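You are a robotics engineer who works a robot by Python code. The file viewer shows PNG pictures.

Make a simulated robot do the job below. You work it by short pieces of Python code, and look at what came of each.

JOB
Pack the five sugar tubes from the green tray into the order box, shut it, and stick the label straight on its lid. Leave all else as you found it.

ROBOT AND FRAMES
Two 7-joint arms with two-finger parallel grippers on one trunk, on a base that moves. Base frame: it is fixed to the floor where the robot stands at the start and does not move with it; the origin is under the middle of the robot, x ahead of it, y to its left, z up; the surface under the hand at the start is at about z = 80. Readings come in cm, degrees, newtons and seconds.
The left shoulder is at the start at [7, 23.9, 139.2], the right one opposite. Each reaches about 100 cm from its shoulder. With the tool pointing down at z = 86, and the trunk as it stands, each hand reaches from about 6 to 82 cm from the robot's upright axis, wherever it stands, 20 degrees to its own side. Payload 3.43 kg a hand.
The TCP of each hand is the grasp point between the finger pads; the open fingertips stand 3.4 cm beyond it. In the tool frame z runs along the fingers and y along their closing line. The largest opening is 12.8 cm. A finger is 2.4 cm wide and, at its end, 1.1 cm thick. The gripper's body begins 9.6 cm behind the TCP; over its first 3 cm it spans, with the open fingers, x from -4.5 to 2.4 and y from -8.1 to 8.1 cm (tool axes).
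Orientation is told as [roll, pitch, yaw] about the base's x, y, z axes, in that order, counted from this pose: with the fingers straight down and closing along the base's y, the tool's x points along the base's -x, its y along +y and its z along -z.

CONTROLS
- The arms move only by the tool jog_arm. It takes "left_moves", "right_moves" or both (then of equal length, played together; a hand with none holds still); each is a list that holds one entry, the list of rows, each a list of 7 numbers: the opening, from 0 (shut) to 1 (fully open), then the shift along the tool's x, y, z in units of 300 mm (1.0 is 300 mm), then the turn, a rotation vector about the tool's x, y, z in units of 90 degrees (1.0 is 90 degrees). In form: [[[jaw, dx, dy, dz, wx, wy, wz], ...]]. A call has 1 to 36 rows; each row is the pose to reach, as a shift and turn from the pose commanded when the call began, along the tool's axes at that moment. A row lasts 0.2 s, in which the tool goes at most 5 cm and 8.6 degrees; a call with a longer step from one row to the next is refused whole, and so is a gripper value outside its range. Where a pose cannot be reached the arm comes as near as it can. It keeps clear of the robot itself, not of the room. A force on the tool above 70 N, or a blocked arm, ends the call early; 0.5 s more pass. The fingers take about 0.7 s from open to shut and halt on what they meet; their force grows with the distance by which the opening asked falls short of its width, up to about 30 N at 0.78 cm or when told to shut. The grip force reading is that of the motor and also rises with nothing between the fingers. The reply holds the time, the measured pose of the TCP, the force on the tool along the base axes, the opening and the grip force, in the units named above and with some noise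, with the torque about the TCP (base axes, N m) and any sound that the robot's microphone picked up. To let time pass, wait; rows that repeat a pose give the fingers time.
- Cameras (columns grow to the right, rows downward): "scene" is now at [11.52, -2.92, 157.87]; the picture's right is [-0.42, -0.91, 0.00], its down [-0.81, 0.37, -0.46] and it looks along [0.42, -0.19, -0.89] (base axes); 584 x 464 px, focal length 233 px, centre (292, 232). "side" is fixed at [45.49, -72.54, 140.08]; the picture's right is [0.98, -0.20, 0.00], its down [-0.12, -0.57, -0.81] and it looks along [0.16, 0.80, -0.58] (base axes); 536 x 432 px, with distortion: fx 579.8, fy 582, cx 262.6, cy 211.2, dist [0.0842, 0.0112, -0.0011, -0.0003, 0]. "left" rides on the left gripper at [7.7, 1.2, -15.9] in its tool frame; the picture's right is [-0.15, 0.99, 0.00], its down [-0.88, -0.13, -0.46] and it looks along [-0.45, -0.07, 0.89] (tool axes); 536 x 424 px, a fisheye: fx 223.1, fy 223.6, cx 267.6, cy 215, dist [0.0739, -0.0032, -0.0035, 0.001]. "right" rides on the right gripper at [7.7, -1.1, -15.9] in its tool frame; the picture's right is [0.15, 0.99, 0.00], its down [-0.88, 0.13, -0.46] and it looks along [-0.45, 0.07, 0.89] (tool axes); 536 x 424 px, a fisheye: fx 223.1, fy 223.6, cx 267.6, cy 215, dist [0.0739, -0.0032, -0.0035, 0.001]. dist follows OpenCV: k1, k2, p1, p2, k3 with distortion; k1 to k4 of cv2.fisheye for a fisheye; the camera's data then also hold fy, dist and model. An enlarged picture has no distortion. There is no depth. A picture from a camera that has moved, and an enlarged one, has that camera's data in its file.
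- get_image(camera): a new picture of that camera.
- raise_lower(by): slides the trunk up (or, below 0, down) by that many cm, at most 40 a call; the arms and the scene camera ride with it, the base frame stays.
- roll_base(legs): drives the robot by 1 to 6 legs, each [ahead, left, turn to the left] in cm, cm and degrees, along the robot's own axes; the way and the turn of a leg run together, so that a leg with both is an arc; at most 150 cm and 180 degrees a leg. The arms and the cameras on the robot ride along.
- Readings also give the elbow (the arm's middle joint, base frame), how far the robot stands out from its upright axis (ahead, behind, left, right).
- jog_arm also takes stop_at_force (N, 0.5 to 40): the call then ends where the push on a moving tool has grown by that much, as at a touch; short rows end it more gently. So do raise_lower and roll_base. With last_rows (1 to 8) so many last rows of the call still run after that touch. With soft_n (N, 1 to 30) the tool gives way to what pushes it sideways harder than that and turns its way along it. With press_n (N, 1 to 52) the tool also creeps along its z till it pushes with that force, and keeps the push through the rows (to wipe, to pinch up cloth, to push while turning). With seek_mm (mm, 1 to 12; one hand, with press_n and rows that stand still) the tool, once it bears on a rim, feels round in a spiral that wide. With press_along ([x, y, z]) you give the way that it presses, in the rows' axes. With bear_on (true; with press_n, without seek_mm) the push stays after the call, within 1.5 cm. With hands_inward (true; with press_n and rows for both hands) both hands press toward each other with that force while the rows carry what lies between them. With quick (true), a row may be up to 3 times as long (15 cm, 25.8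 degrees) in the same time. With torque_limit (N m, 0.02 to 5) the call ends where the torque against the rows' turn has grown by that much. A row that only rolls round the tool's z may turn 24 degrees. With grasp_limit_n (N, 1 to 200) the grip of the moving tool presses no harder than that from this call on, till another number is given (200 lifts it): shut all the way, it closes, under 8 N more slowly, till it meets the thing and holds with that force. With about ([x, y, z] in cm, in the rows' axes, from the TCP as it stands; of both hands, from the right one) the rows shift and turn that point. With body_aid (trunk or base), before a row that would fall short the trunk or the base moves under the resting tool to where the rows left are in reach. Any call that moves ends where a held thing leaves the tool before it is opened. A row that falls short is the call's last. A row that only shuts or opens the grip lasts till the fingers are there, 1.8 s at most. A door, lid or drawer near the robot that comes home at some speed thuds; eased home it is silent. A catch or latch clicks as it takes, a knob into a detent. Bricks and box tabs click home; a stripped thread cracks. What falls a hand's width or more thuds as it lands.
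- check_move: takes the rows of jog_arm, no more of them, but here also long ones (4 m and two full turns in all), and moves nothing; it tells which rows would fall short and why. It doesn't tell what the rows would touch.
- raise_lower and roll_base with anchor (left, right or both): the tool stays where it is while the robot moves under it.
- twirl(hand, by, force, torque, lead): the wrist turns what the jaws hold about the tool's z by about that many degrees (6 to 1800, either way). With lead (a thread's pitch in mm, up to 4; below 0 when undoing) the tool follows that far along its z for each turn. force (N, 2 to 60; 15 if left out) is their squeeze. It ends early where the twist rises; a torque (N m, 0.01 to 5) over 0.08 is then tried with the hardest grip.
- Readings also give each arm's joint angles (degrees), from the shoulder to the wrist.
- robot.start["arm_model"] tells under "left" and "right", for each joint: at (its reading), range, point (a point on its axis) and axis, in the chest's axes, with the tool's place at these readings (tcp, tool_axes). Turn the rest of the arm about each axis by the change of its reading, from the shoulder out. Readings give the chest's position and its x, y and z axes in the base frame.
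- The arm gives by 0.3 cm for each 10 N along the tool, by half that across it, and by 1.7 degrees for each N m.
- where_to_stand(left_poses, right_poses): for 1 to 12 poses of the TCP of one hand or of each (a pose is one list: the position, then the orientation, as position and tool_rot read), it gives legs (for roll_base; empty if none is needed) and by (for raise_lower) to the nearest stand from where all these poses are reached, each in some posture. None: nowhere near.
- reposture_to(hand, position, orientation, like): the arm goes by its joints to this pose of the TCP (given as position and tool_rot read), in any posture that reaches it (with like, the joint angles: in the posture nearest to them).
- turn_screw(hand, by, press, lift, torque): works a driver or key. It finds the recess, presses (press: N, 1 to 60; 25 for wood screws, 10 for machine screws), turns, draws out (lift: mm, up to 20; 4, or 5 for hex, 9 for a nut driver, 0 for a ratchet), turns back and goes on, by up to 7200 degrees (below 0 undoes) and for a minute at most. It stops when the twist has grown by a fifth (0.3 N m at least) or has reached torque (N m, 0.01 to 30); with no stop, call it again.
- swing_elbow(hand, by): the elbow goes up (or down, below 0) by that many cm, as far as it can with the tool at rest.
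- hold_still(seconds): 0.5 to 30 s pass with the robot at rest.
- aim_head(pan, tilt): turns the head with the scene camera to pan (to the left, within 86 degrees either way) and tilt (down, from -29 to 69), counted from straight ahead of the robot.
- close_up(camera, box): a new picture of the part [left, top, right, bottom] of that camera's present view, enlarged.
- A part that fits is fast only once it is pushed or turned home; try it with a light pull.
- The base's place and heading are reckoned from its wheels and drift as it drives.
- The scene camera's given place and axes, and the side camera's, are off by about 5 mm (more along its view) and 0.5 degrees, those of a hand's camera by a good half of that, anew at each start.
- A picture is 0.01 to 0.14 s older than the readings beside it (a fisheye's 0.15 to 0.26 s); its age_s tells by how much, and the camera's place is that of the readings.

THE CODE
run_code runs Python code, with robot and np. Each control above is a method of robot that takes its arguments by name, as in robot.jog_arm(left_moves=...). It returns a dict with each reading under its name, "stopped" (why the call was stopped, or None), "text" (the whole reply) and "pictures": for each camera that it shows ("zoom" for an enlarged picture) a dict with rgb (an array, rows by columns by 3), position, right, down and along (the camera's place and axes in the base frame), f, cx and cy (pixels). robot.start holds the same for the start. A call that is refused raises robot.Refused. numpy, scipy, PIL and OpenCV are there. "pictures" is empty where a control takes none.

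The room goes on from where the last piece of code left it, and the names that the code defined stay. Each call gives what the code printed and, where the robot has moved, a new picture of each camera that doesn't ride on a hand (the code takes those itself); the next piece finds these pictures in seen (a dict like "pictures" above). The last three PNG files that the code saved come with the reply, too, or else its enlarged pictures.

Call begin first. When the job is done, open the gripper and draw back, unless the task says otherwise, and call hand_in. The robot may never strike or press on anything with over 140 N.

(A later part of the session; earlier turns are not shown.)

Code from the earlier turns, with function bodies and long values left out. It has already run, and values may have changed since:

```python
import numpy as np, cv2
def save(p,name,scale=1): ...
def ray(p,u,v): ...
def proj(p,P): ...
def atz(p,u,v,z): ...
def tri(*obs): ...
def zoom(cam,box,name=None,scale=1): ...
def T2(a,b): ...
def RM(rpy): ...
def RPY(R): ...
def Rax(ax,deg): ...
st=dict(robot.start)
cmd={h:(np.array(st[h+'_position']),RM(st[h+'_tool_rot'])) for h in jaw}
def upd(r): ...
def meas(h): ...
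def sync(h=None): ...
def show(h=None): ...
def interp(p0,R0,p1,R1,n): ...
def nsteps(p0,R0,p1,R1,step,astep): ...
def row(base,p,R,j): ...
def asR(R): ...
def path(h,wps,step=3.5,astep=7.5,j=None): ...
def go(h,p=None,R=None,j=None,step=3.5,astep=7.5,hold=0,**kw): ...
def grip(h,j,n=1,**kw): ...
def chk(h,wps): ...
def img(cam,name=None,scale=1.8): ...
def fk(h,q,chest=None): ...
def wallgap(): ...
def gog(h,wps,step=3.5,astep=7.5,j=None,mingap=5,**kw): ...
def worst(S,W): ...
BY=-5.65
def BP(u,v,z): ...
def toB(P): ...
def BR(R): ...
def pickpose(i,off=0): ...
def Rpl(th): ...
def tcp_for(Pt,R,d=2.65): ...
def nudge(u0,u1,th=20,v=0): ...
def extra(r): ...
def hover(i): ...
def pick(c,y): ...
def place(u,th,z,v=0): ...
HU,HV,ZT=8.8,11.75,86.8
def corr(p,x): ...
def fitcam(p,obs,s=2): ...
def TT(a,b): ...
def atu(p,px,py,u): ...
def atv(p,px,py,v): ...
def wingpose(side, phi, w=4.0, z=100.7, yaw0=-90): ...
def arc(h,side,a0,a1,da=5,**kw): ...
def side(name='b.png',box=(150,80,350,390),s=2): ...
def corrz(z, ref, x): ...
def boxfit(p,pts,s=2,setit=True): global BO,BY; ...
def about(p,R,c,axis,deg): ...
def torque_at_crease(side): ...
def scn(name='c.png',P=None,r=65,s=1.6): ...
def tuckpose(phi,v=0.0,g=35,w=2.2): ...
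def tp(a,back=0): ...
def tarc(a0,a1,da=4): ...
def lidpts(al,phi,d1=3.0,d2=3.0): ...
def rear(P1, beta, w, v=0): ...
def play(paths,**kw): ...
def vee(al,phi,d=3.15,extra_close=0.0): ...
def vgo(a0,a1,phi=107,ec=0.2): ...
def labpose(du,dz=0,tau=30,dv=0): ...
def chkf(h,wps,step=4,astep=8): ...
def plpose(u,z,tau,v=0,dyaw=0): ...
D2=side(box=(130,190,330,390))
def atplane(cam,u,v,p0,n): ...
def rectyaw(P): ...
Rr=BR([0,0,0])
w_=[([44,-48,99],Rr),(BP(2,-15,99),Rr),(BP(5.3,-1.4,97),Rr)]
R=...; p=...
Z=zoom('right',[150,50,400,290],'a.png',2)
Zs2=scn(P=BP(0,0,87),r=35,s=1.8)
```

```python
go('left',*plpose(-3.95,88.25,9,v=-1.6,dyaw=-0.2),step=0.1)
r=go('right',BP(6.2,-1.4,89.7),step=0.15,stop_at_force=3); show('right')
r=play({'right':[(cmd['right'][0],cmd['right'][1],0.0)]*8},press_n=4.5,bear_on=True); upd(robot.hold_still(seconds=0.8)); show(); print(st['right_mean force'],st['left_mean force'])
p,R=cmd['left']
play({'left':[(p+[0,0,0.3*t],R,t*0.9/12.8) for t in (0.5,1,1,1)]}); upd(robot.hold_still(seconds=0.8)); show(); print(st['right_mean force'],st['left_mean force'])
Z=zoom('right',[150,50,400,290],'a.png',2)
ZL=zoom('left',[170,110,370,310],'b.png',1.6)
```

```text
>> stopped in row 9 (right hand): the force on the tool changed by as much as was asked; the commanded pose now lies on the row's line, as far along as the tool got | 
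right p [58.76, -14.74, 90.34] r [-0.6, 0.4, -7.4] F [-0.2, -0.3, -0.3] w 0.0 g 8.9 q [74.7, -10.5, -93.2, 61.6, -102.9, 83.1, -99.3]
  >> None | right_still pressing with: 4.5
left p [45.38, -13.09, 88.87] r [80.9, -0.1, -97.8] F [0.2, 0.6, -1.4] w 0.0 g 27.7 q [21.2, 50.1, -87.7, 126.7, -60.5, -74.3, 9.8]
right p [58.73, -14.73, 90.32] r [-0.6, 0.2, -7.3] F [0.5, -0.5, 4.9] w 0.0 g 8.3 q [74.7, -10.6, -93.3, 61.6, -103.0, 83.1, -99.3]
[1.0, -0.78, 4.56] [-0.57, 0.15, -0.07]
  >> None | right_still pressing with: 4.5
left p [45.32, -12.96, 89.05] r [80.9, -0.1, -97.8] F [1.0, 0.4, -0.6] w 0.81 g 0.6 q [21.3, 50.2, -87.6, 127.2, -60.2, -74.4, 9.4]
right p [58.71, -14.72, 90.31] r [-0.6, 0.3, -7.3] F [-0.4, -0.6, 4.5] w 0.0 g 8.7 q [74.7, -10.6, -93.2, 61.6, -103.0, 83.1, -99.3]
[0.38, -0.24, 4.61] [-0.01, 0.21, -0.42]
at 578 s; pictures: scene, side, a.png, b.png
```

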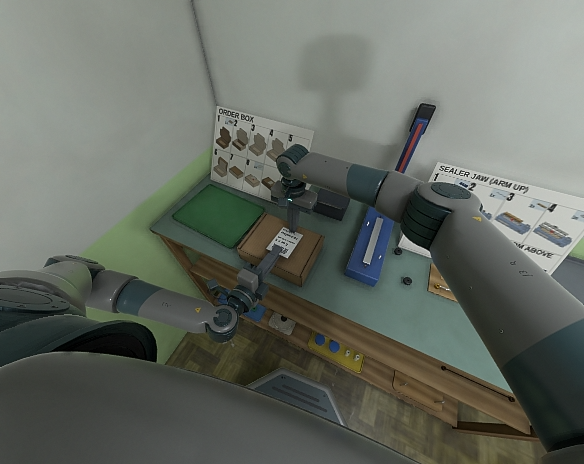

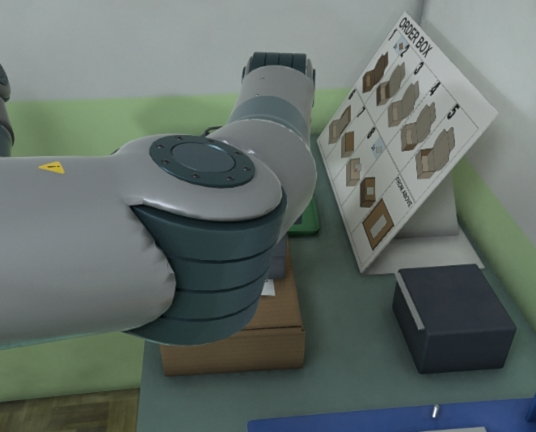

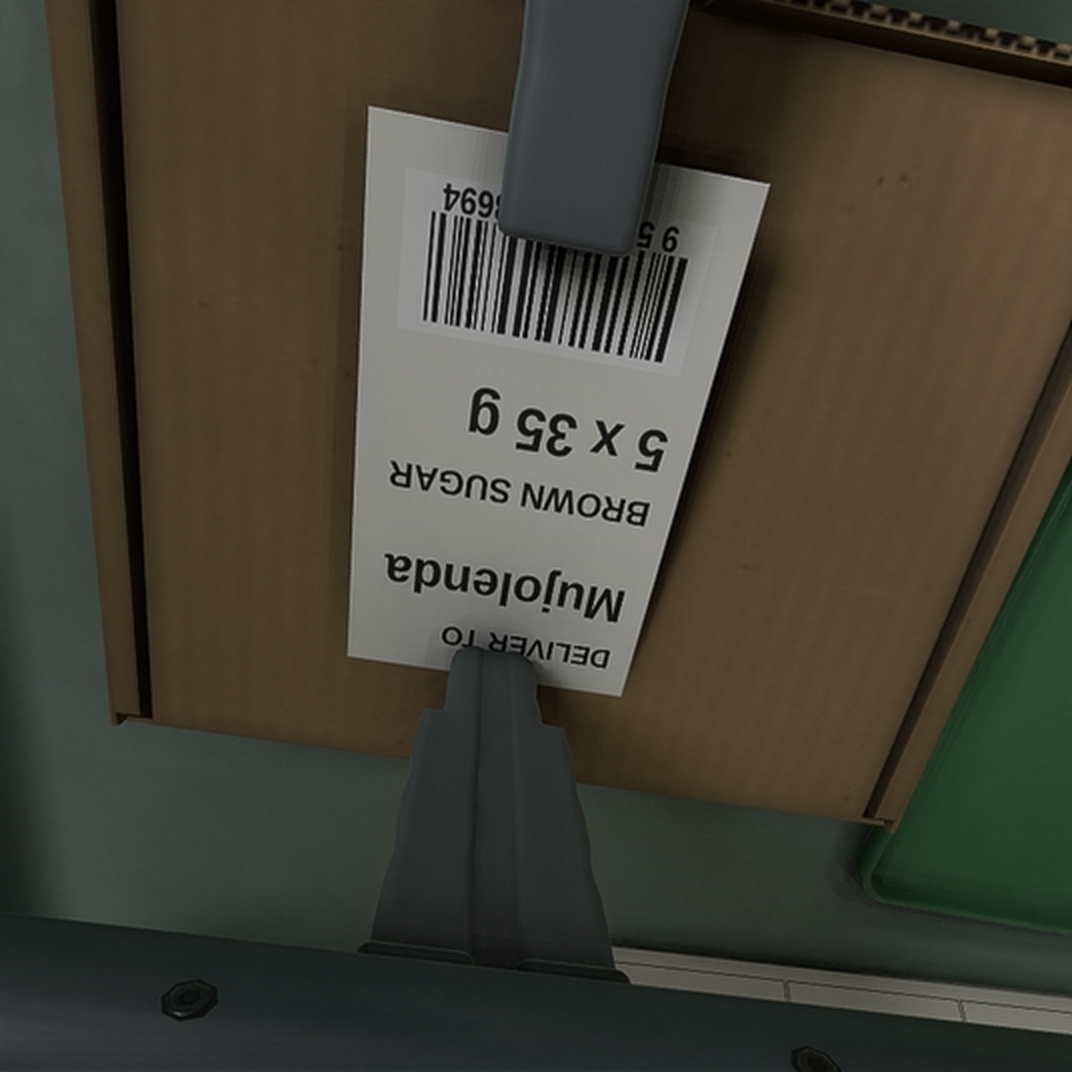

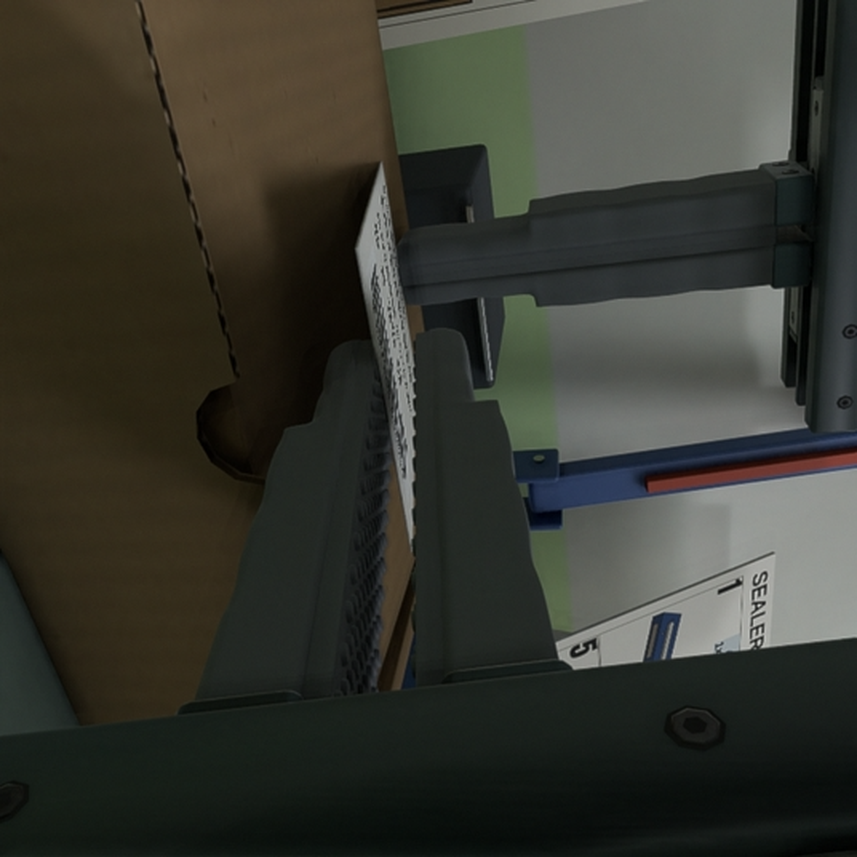

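```python
p,R=cmd['left']; eu=Rax([0,0,1],BY)@np.array([1,0,0])
go('left',p-eu*2.8,step=0.25); upd(robot.hold_still(seconds=0.8)); print(st['right_mean force'],st['left_mean force'],wallgap())
go('left',p-eu*4+[0,0,2],step=1); upd(robot.hold_still(seconds=0.8))
Z=zoom('right',[150,40,400,290],'a.png',2)
ZL=zoom('left',[170,110,370,310],'b.png',1.6)
```

```text
>> None | right_still pressing with: 4.5
[-1.38, -0.32, 5.25] [0.02, 0.18, 0.35] 11.998400000000004
  >> None | right_still pressing with: 4.5
at 584 s; pictures: scene, side, a.png, b.png
```

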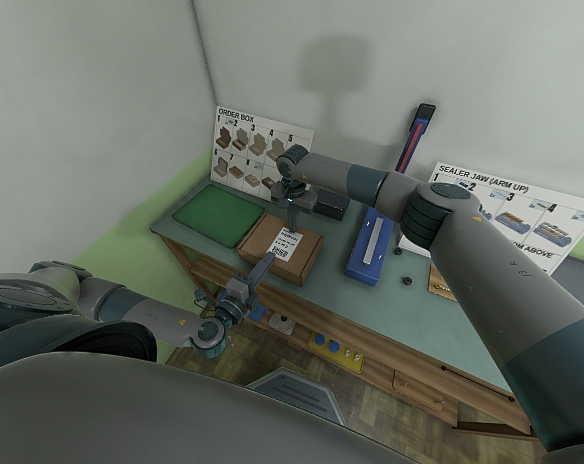

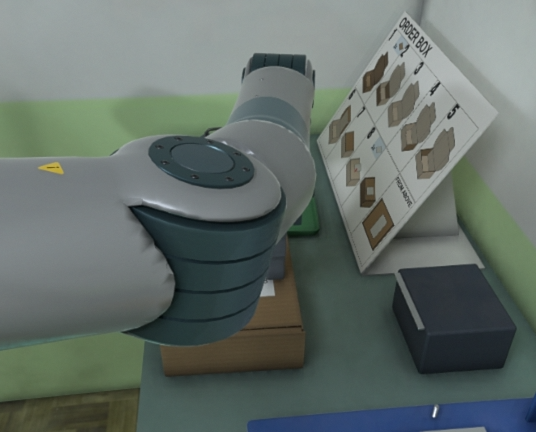

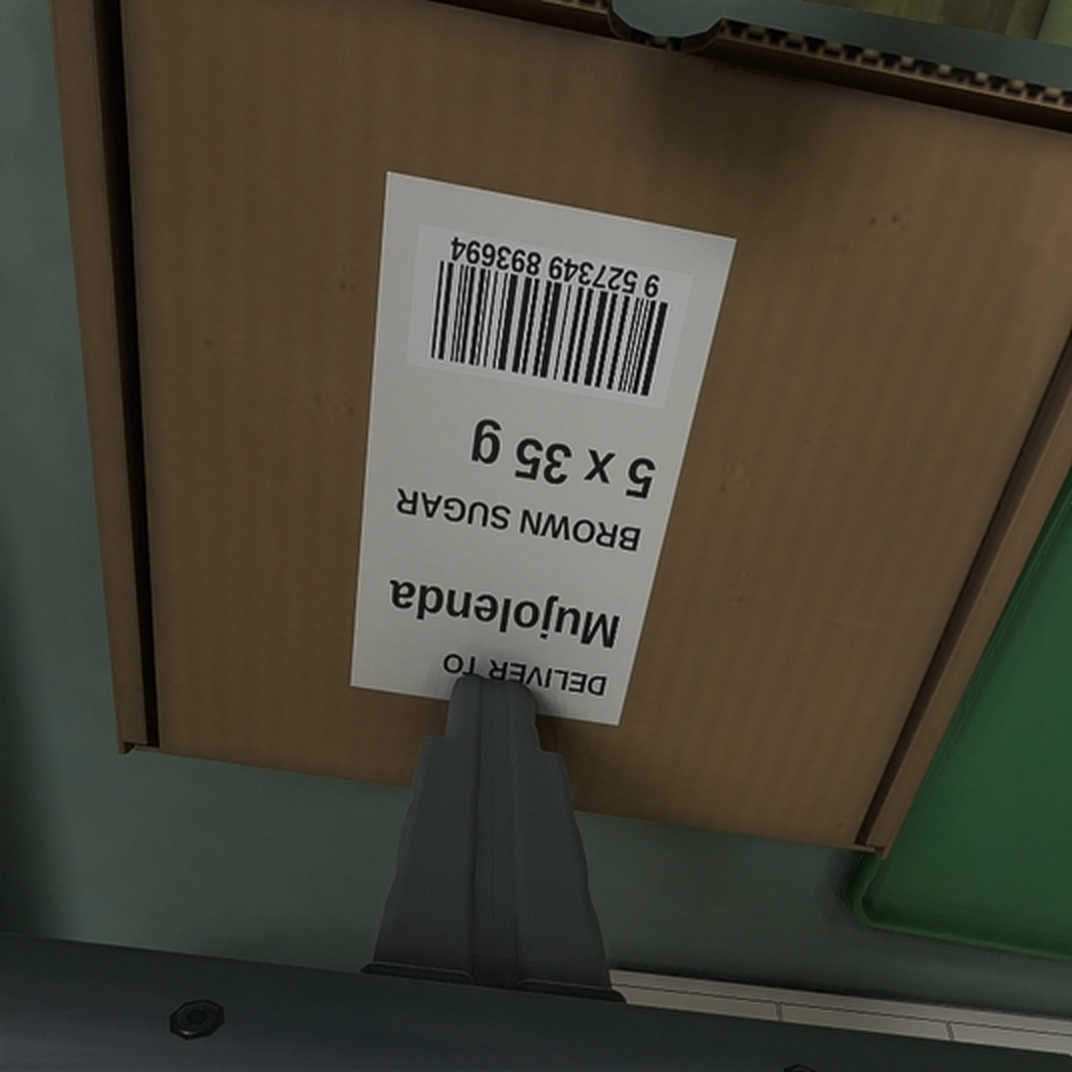

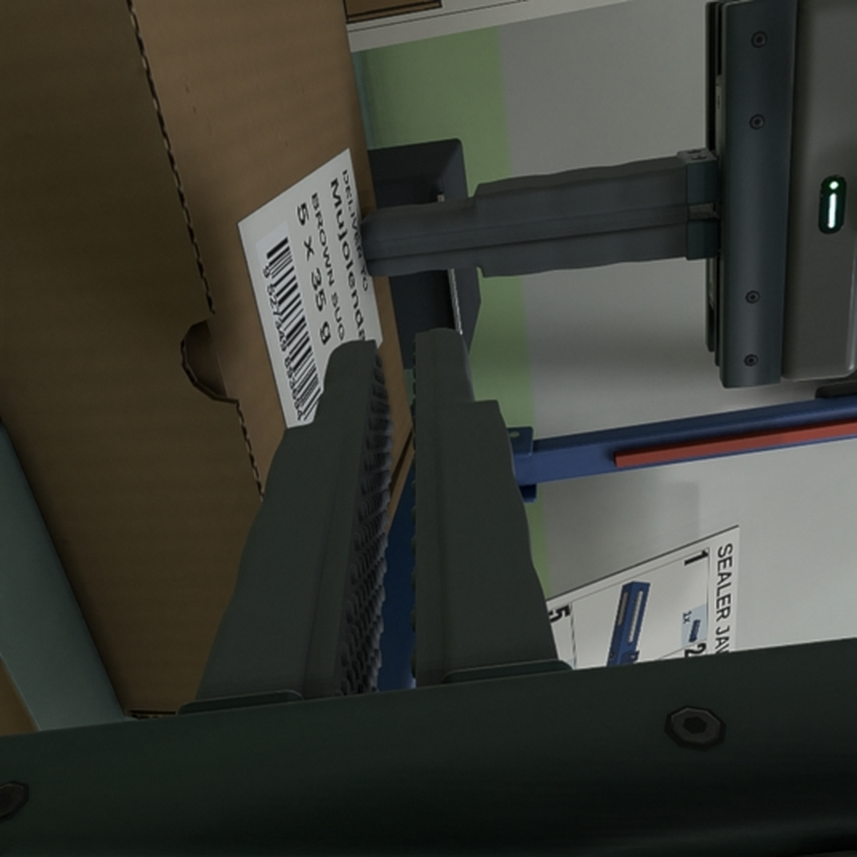

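```python
def zl(u): return 86.35+(u+5.2)*0.033
print(rectyaw([toB(atz(Z,u/2,v/2,z)) for (u,v),z in zip([(737,239),(387,171),(618,724),(351,685)],[86.35,86.35,86.75,86.75])]))
gog('left',[(BP(-11,6,97),Rpl(55)),(BP(-6,20,97),Rpl(15))],step=2.5,astep=5); show('left'); print(wallgap())
sync('right')
def press(u,v,F=8):
    p=cmd['right'][0]; go('right',[p[0],p[1],91.3],Rr,step=0.8)
    go('right',BP(u,v,91.3),Rr,step=2)
    go('right',BP(u,v,zl(u)+3.4+0.45),Rr,step=0.5)
    r=play({'right':[(cmd['right'][0],cmd['right'][1],0.0)]*10},press_n=F); print(u,v,toB(meas('right')[0]),st['right_wrist_force'])
for u,v in [(0,-1.5),(-4.2,-1.5),(-4.2,1.0),(0,1.0),(4.2,1.0),(4.2,-4.0),(0,-4.0),(-4.2,-4.0)]:
    press(u,v)
p=cmd['right'][0]; go('right',[p[0],p[1],92],Rr,step=0.8)
go('right',BP(8,-2,98),Rr,step=2.5); upd(robot.hold_still(seconds=0.8))
Z=zoom('right',[140,30,410,290],'a.png',2)
```

```text
(array([-0.  , -1.77, 86.55]), np.float64(-0.53), np.float64(-0.45), np.float64(11.72), np.float64(7.83))
  >> None | right_still pressing with: 4.5
  >> None | right_still pressing with: 4.5
  >> None | left hand out of reach, approached as far as the arm can: row 1 (row 1: joint 4 at its end (1 is at the shoulder); short by 1.7 cm and 4.0 degrees) / right_still pressing with: 4.5
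  !! off left [-0.12 -1.03 -1.03]
Traceback (most recent call last):
  File "code71", line 4, in <module>
    gog('left',[(BP(-11,6,97),Rpl(55)),(BP(-6,20,97),Rpl(15))],step=2.5,astep=5); show('left'); print(wallgap())
    ~~~^^^^^^^^^^^^^^^^^^^^^^^^^^^^^^^^^^^^^^^^^^^^^^^^^^^^^^^^^^^^^^^^^^^^^^^^^
  File "code10", line 7, in gog
    r=play({h:pa[i:i+n]},**kw); i+=n
  File "code50", line 8, in play
    raise Exception('fell short')
Exception: fell short
at 586 s; pictures: scene, side
```

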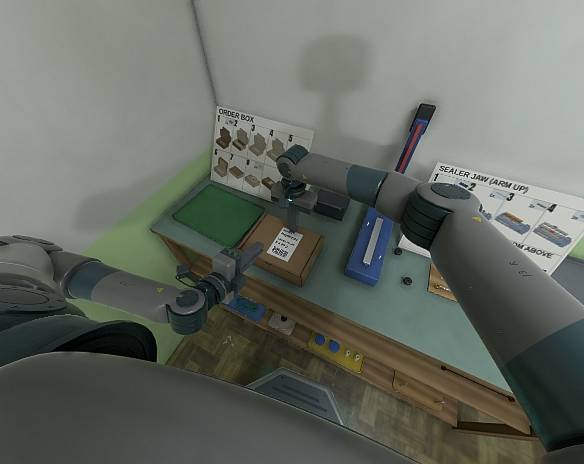

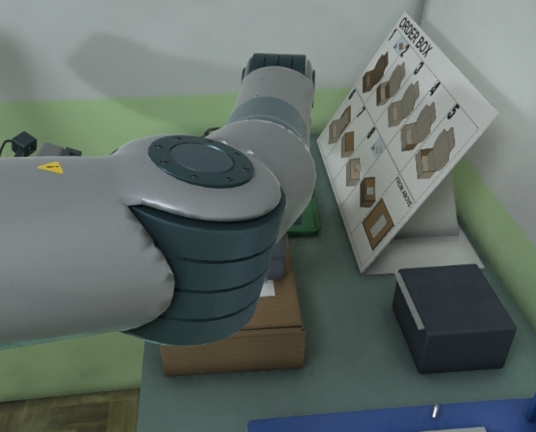

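```python
show('left'); print(wallgap(),st['left_elbow'],toB(meas('left')[0]))
w_=[(BP(-8,12,94.5),Rpl(60)),(BP(2,22,95),Rpl(40)),(BP(3,24,95),Rpl(20))]
chkf('left',w_)
gog('left',w_,step=2.5,astep=5); show('left'); print(wallgap())
```

```text
left p [42.11, -8.67, 94.0] r [68.4, -0.2, -97.8] F [-0.1, -0.5, 0.1] w 0.8 g 0.1 q [24.1, 61.0, -86.4, 144.0, -41.8, -76.4, 0.7]
7.349150000000001 [16.01, 27.19, 108.99] [-11.08   2.43  94.  ]
10 every row is in reach
  >> None | right_still pressing with: 4.5
  >> None | right_still pressing with: 4.5
  >> None | right_still pressing with: 4.5
left p [44.71, -3.14, 94.25] r [63.1, 0.0, -97.2] F [0.0, -0.7, -0.1] w 0.8 g 0.1 q [28.9, 70.0, -83.0, 142.7, -29.6, -67.1, 3.1]
Traceback (most recent call last):
  File "code72", line 5, in <module>
    gog('left',w_,step=2.5,astep=5); show('left'); print(wallgap())
    ~~~^^^^^^^^^^^^^^^^^^^^^^^^^^^^
  File "code10", line 9, in gog
    if h=='left' and wallgap()<mingap and wallgap()<g-0.05: show(h); raise Exception('elbow near wall %.1f'%wallgap())
                                                                     ^^^^^^^^^^^^^^^^^^^^^^^^^^^^^^^^^^^^^^^^^^^^^^^^^
Exception: elbow near wall 4.4
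at 588 s; pictures: scene, side
```

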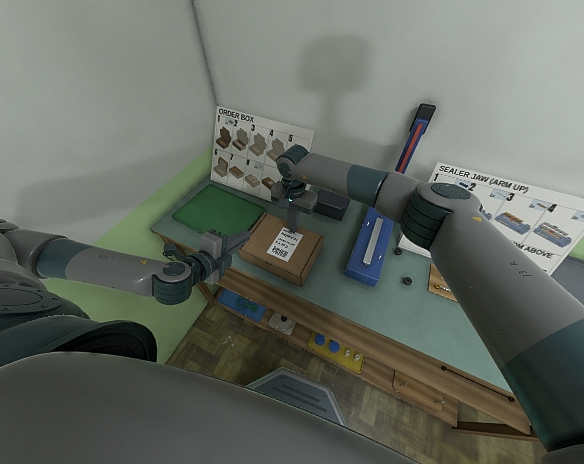

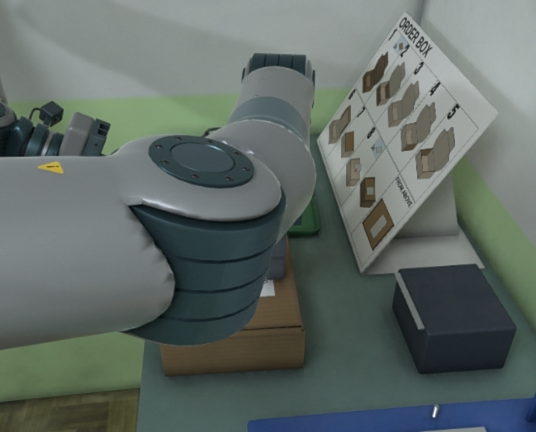

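```python
sync('right')
def press(u,v,F=8):
    p=cmd['right'][0]; go('right',[p[0],p[1],91.3],Rr,step=0.8)
    go('right',BP(u,v,91.3),Rr,step=2)
    go('right',BP(u,v,zl(u)+3.4+0.45),Rr,step=0.5)
    r=play({'right':[(cmd['right'][0],cmd['right'][1],0.0)]*10},press_n=F); print(u,v,toB(meas('right')[0]),st['right_wrist_force'])
for u,v in [(0,-1.5),(-4.2,-1.5),(-4.2,1.0),(0,1.0),(4.2,1.0),(4.2,-4.0),(0,-4.0),(-4.2,-4.0)]:
    press(u,v)
p=cmd['right'][0]; go('right',[p[0],p[1],92],Rr,step=0.8)
go('right',BP(8,-2,98),Rr,step=2.5); upd(robot.hold_still(seconds=0.8))
Z=zoom('right',[140,30,410,290],'a.png',2)
```

```text
0 -1.5 [-0.05 -1.58 90.11] [-0.8, -1.7, 8.6]
  !! off right [-0.06 -0.01 -0.54]
-4.2 -1.5 [-4.44 -1.54 89.92] [-1.5, 0.4, 8.1]
  !! off right [ 0.3   0.07 -0.29]
  !! off right [ 0.16  0.09 -0.47]
-4.2 1.0 [-4.11  1.12 89.84] [-1.3, -0.6, 7.3]
  !! off right [ 0.23 -0.06 -0.43]
0 1.0 [ 0.21  0.96 89.91] [0.2, -1.2, 8.0]
  !! off right [-0.26  0.12 -0.35]
4.2 1.0 [ 4.16  0.91 90.1 ] [-0.7, -2.1, 9.5]
  !! off right [-0.02 -0.1  -0.41]
  !! off right [ 0.12  0.02 -0.41]
4.2 -4.0 [ 4.3  -3.97 90.05] [0.8, 0.4, 9.2]
  !! off right [-0.15  0.08 -0.44]
0 -4.0 [ 0.03 -3.94 90.03] [0.6, -0.9, 7.3]
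  !! off right [-0.15  0.06 -0.42]
  !! off right [-0.22 -0.09 -0.39]
-4.2 -4.0 [-4.4  -4.05 89.9 ] [-2.1, -3.0, 7.5]
  !! off right [ 0.11  0.2  -0.38]
at 632 s; pictures: scene, side, a.png
```

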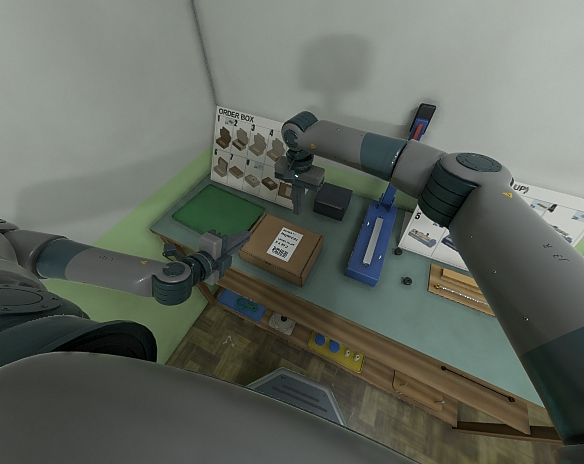

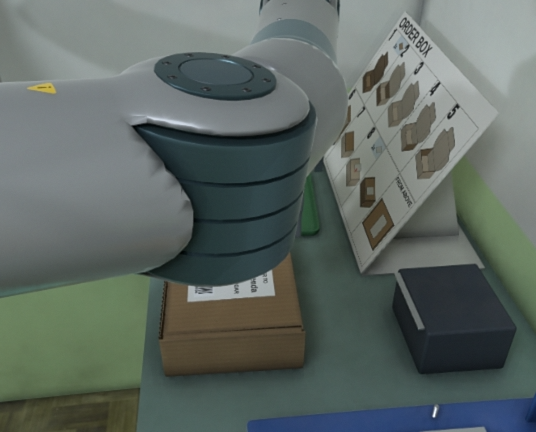

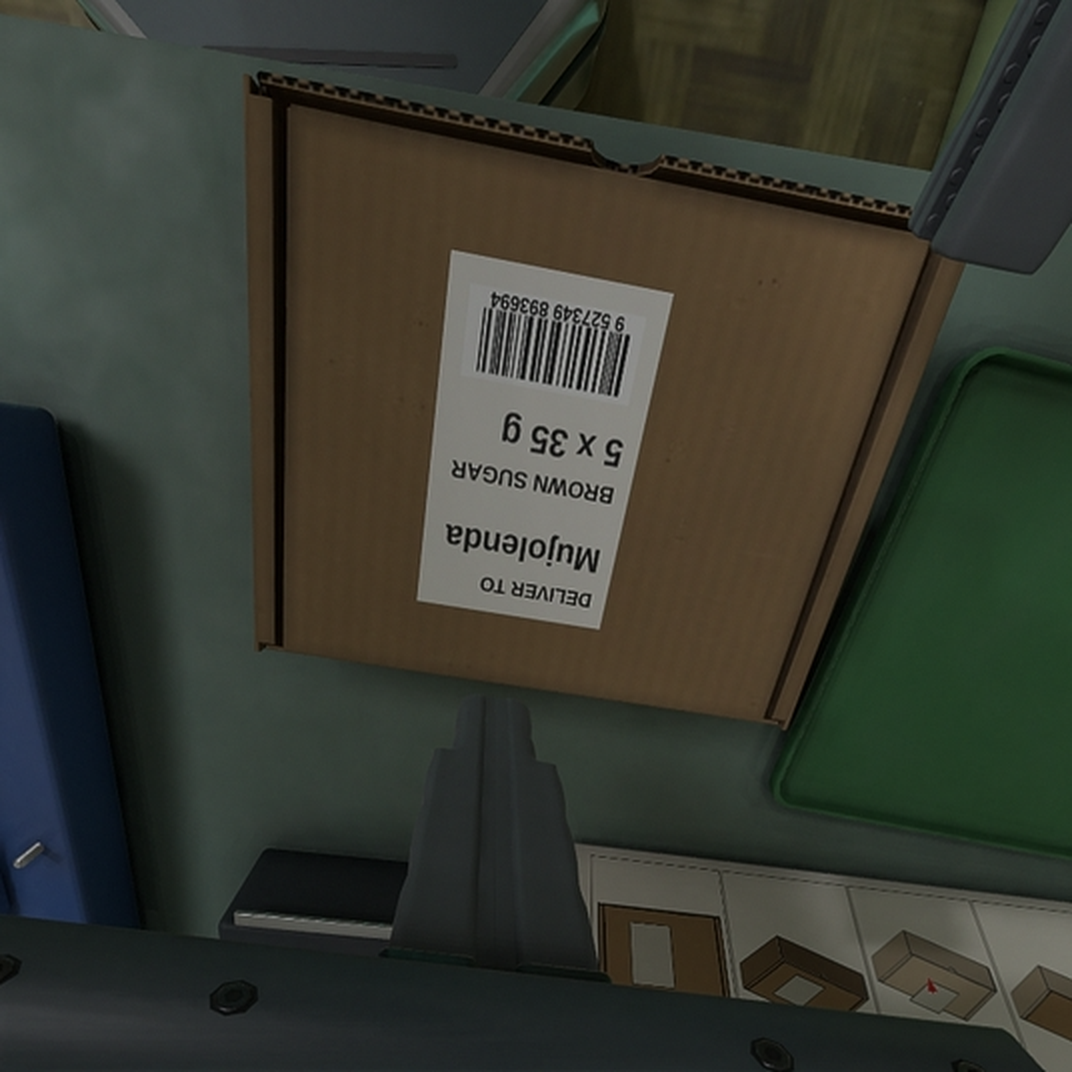

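```python
def labmeas(Z,lab,box,s=2):
    L=rectyaw([toB(atz(Z,u/s,v/s,z)) for (u,v),z in zip(lab,[86.4,86.4,86.8,86.8])])
    B=[toB(atz(Z,u/s,v/s,ZT)) for u,v in box]
    a=B[1]-B[0]; b=B[2]-B[1]
    print('label',L,'box side yaw',round(np.degrees(np.arctan2(a[1],a[0])),2),'back yaw',round(np.degrees(np.arctan2(-b[0],b[1])),2),B)
labmeas(Z,[(673,294),(451,250),(599,629),(417,599)],[(246,74),(258,651),(785,729)])
Zbefore=Z
go('right',BP(0,-1.7,91.5),Rr,step=2); go('right',BP(0,-1.7,90.4),Rr,step=0.4)
play({'right':[(cmd['right'][0],cmd['right'][1],0.0)]*8},press_n=2)
p=cmd['right'][0]; ev=Rax([0,0,1],BY)@np.array([0,1,0])
r=go('right',p+ev*0.7,step=0.1,press_n=2); print(st['right_wrist_force'],toB(meas('right')[0]))
p=cmd['right'][0]; go('right',[p[0],p[1],92],Rr,step=0.8)
go('right',BP(8,-2,98),Rr,step=2.5); upd(robot.hold_still(seconds=0.8))
Z=zoom('right',[140,30,410,290],'a.png',2)
```

```text
label (array([ 0.11, -1.78, 86.6 ]), np.float64(-0.38), np.float64(-0.61), np.float64(11.6), np.float64(7.74)) box side yaw -0.1 back yaw -0.24 [array([ -8.88, -12.23,  86.8 ]), array([  9.04, -12.26,  86.8 ]), array([ 9.14, 11.39, 86.8 ])]
  !! off right [ 0.14  0.02 -0.47]
  !! off right [ 0.09  0.03 -0.42]
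[0.2, -1.0, 1.3] [ 0.04 -0.93 90.01]
at 641 s; pictures: scene, side, a.png
```

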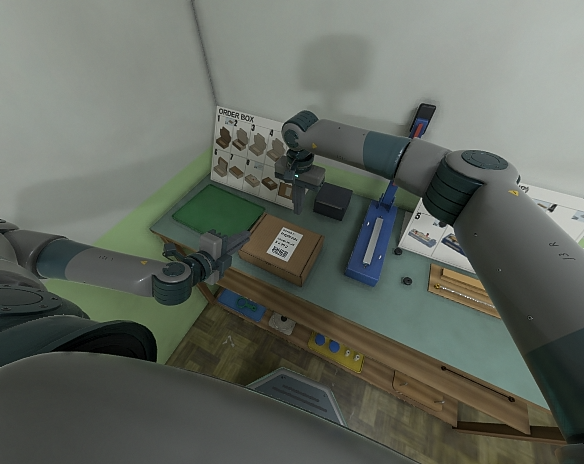

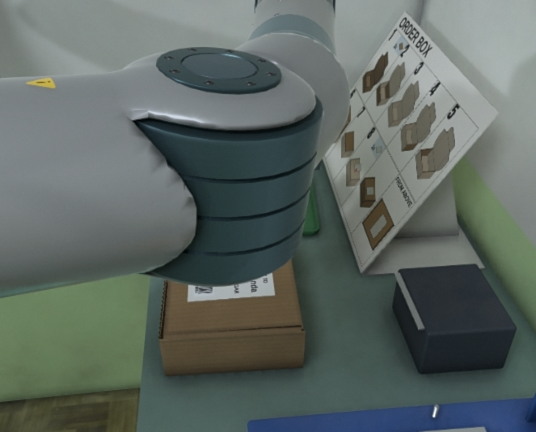

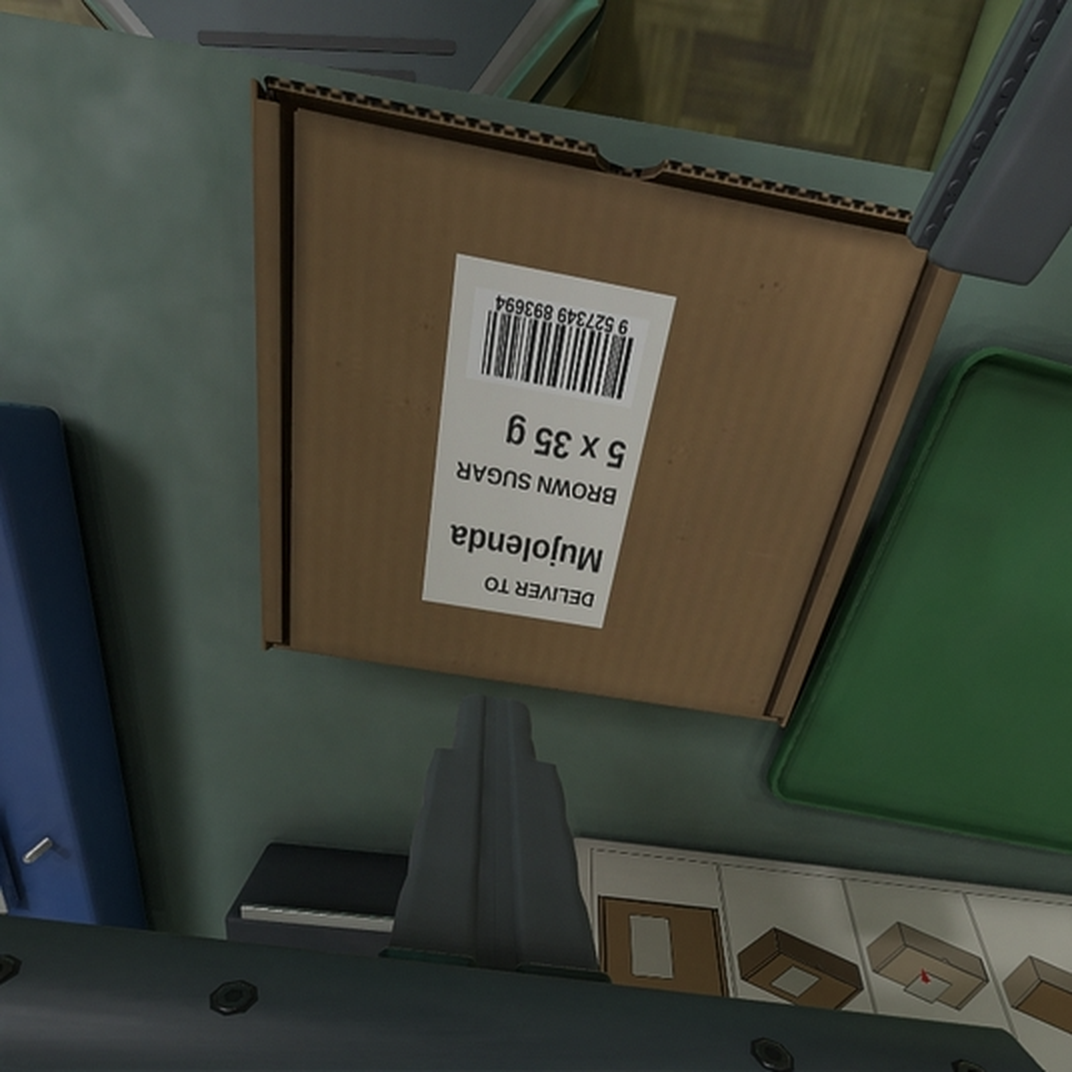

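```python
labmeas(Z,[(676,297),(457,254),(602,628),(422,600)],[(254,79),(265,650),(784,726)])
gog('right',[(BP(2,-15,100),Rr),([44,-48,98],Rr),([38,-62,93],[0,0,0])],step=3)
r=upd(robot.raise_lower(by=10)); extra(r); print(wallgap())
r=upd(robot.roll_base(legs=[[-12,-5,0]])); extra(r); sync(); print(wallgap())
play({'left':[(cmd['left'][0],cmd['left'][1],1.0)]*2,'right':[(cmd['right'][0],cmd['right'][1],1.0)]*2})
r=upd(robot.hold_still(seconds=15)); extra(r); show()
D2=side(box=(130,130,536,432))
Zs2=scn(P=BP(6,3,85),r=75,s=1.8)
```

```text
label (array([-0.07, -1.75, 86.6 ]), np.float64(-0.27), np.float64(-0.2), np.float64(11.64), np.float64(7.75)) box side yaw -0.03 back yaw -0.11 [array([ -9.07, -12.22,  86.8 ]), array([  8.88, -12.23,  86.8 ]), array([ 8.93, 11.44, 86.8 ])]
3.821850000000004
10.016099999999998
left p [32.93, -8.22, 104.23] r [62.9, -0.1, -97.4] F [0.2, -0.4, -0.3] w 12.8 g 0.1 q [30.3, 70.4, -84.5, 142.7, -29.5, -67.0, 3.8]
right p [25.97, -66.97, 102.73] r [0.1, -0.2, -0.1] F [0.4, 0.8, -0.4] w 12.8 g 0.0 q [76.0, 62.9, -101.6, 137.2, -112.7, 78.6, -102.7]
at 668 s; pictures: scene, side, b.png, c.png
```

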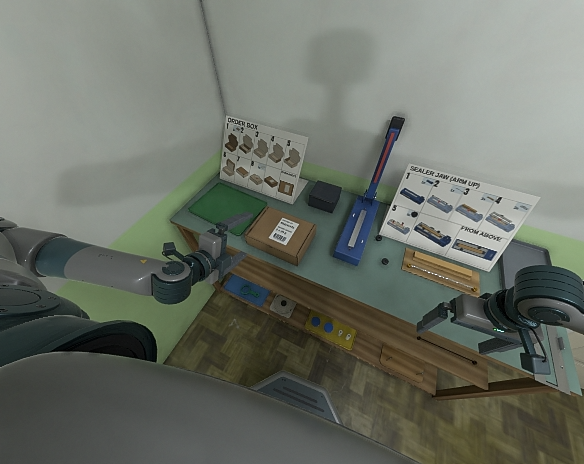

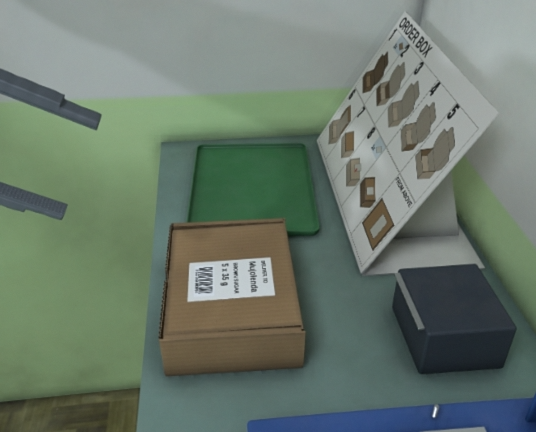

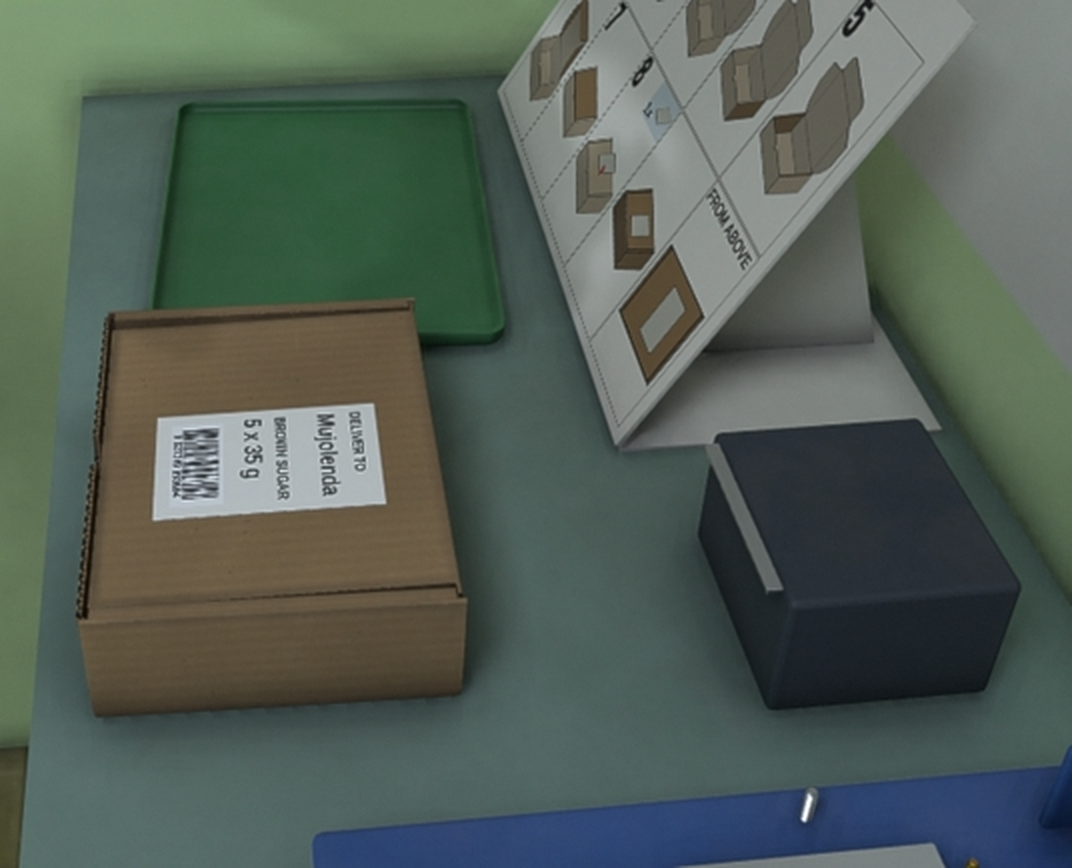

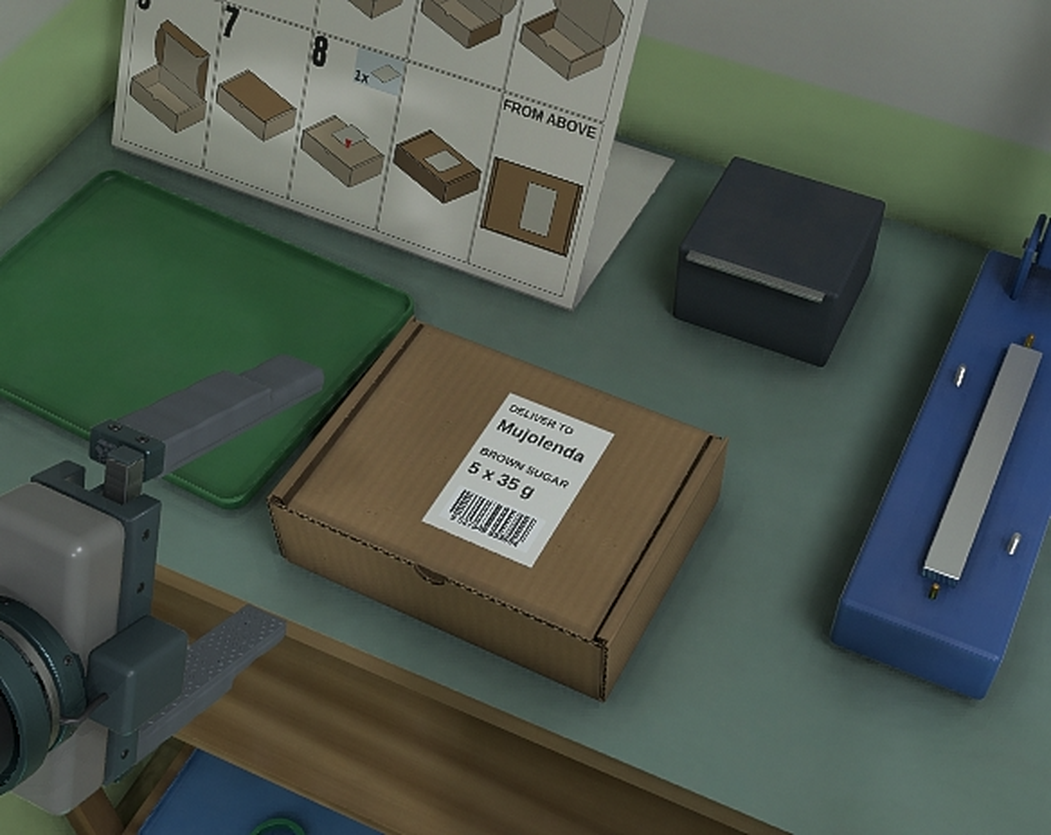

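Request:
hand_in()

```text
Handed in.
```

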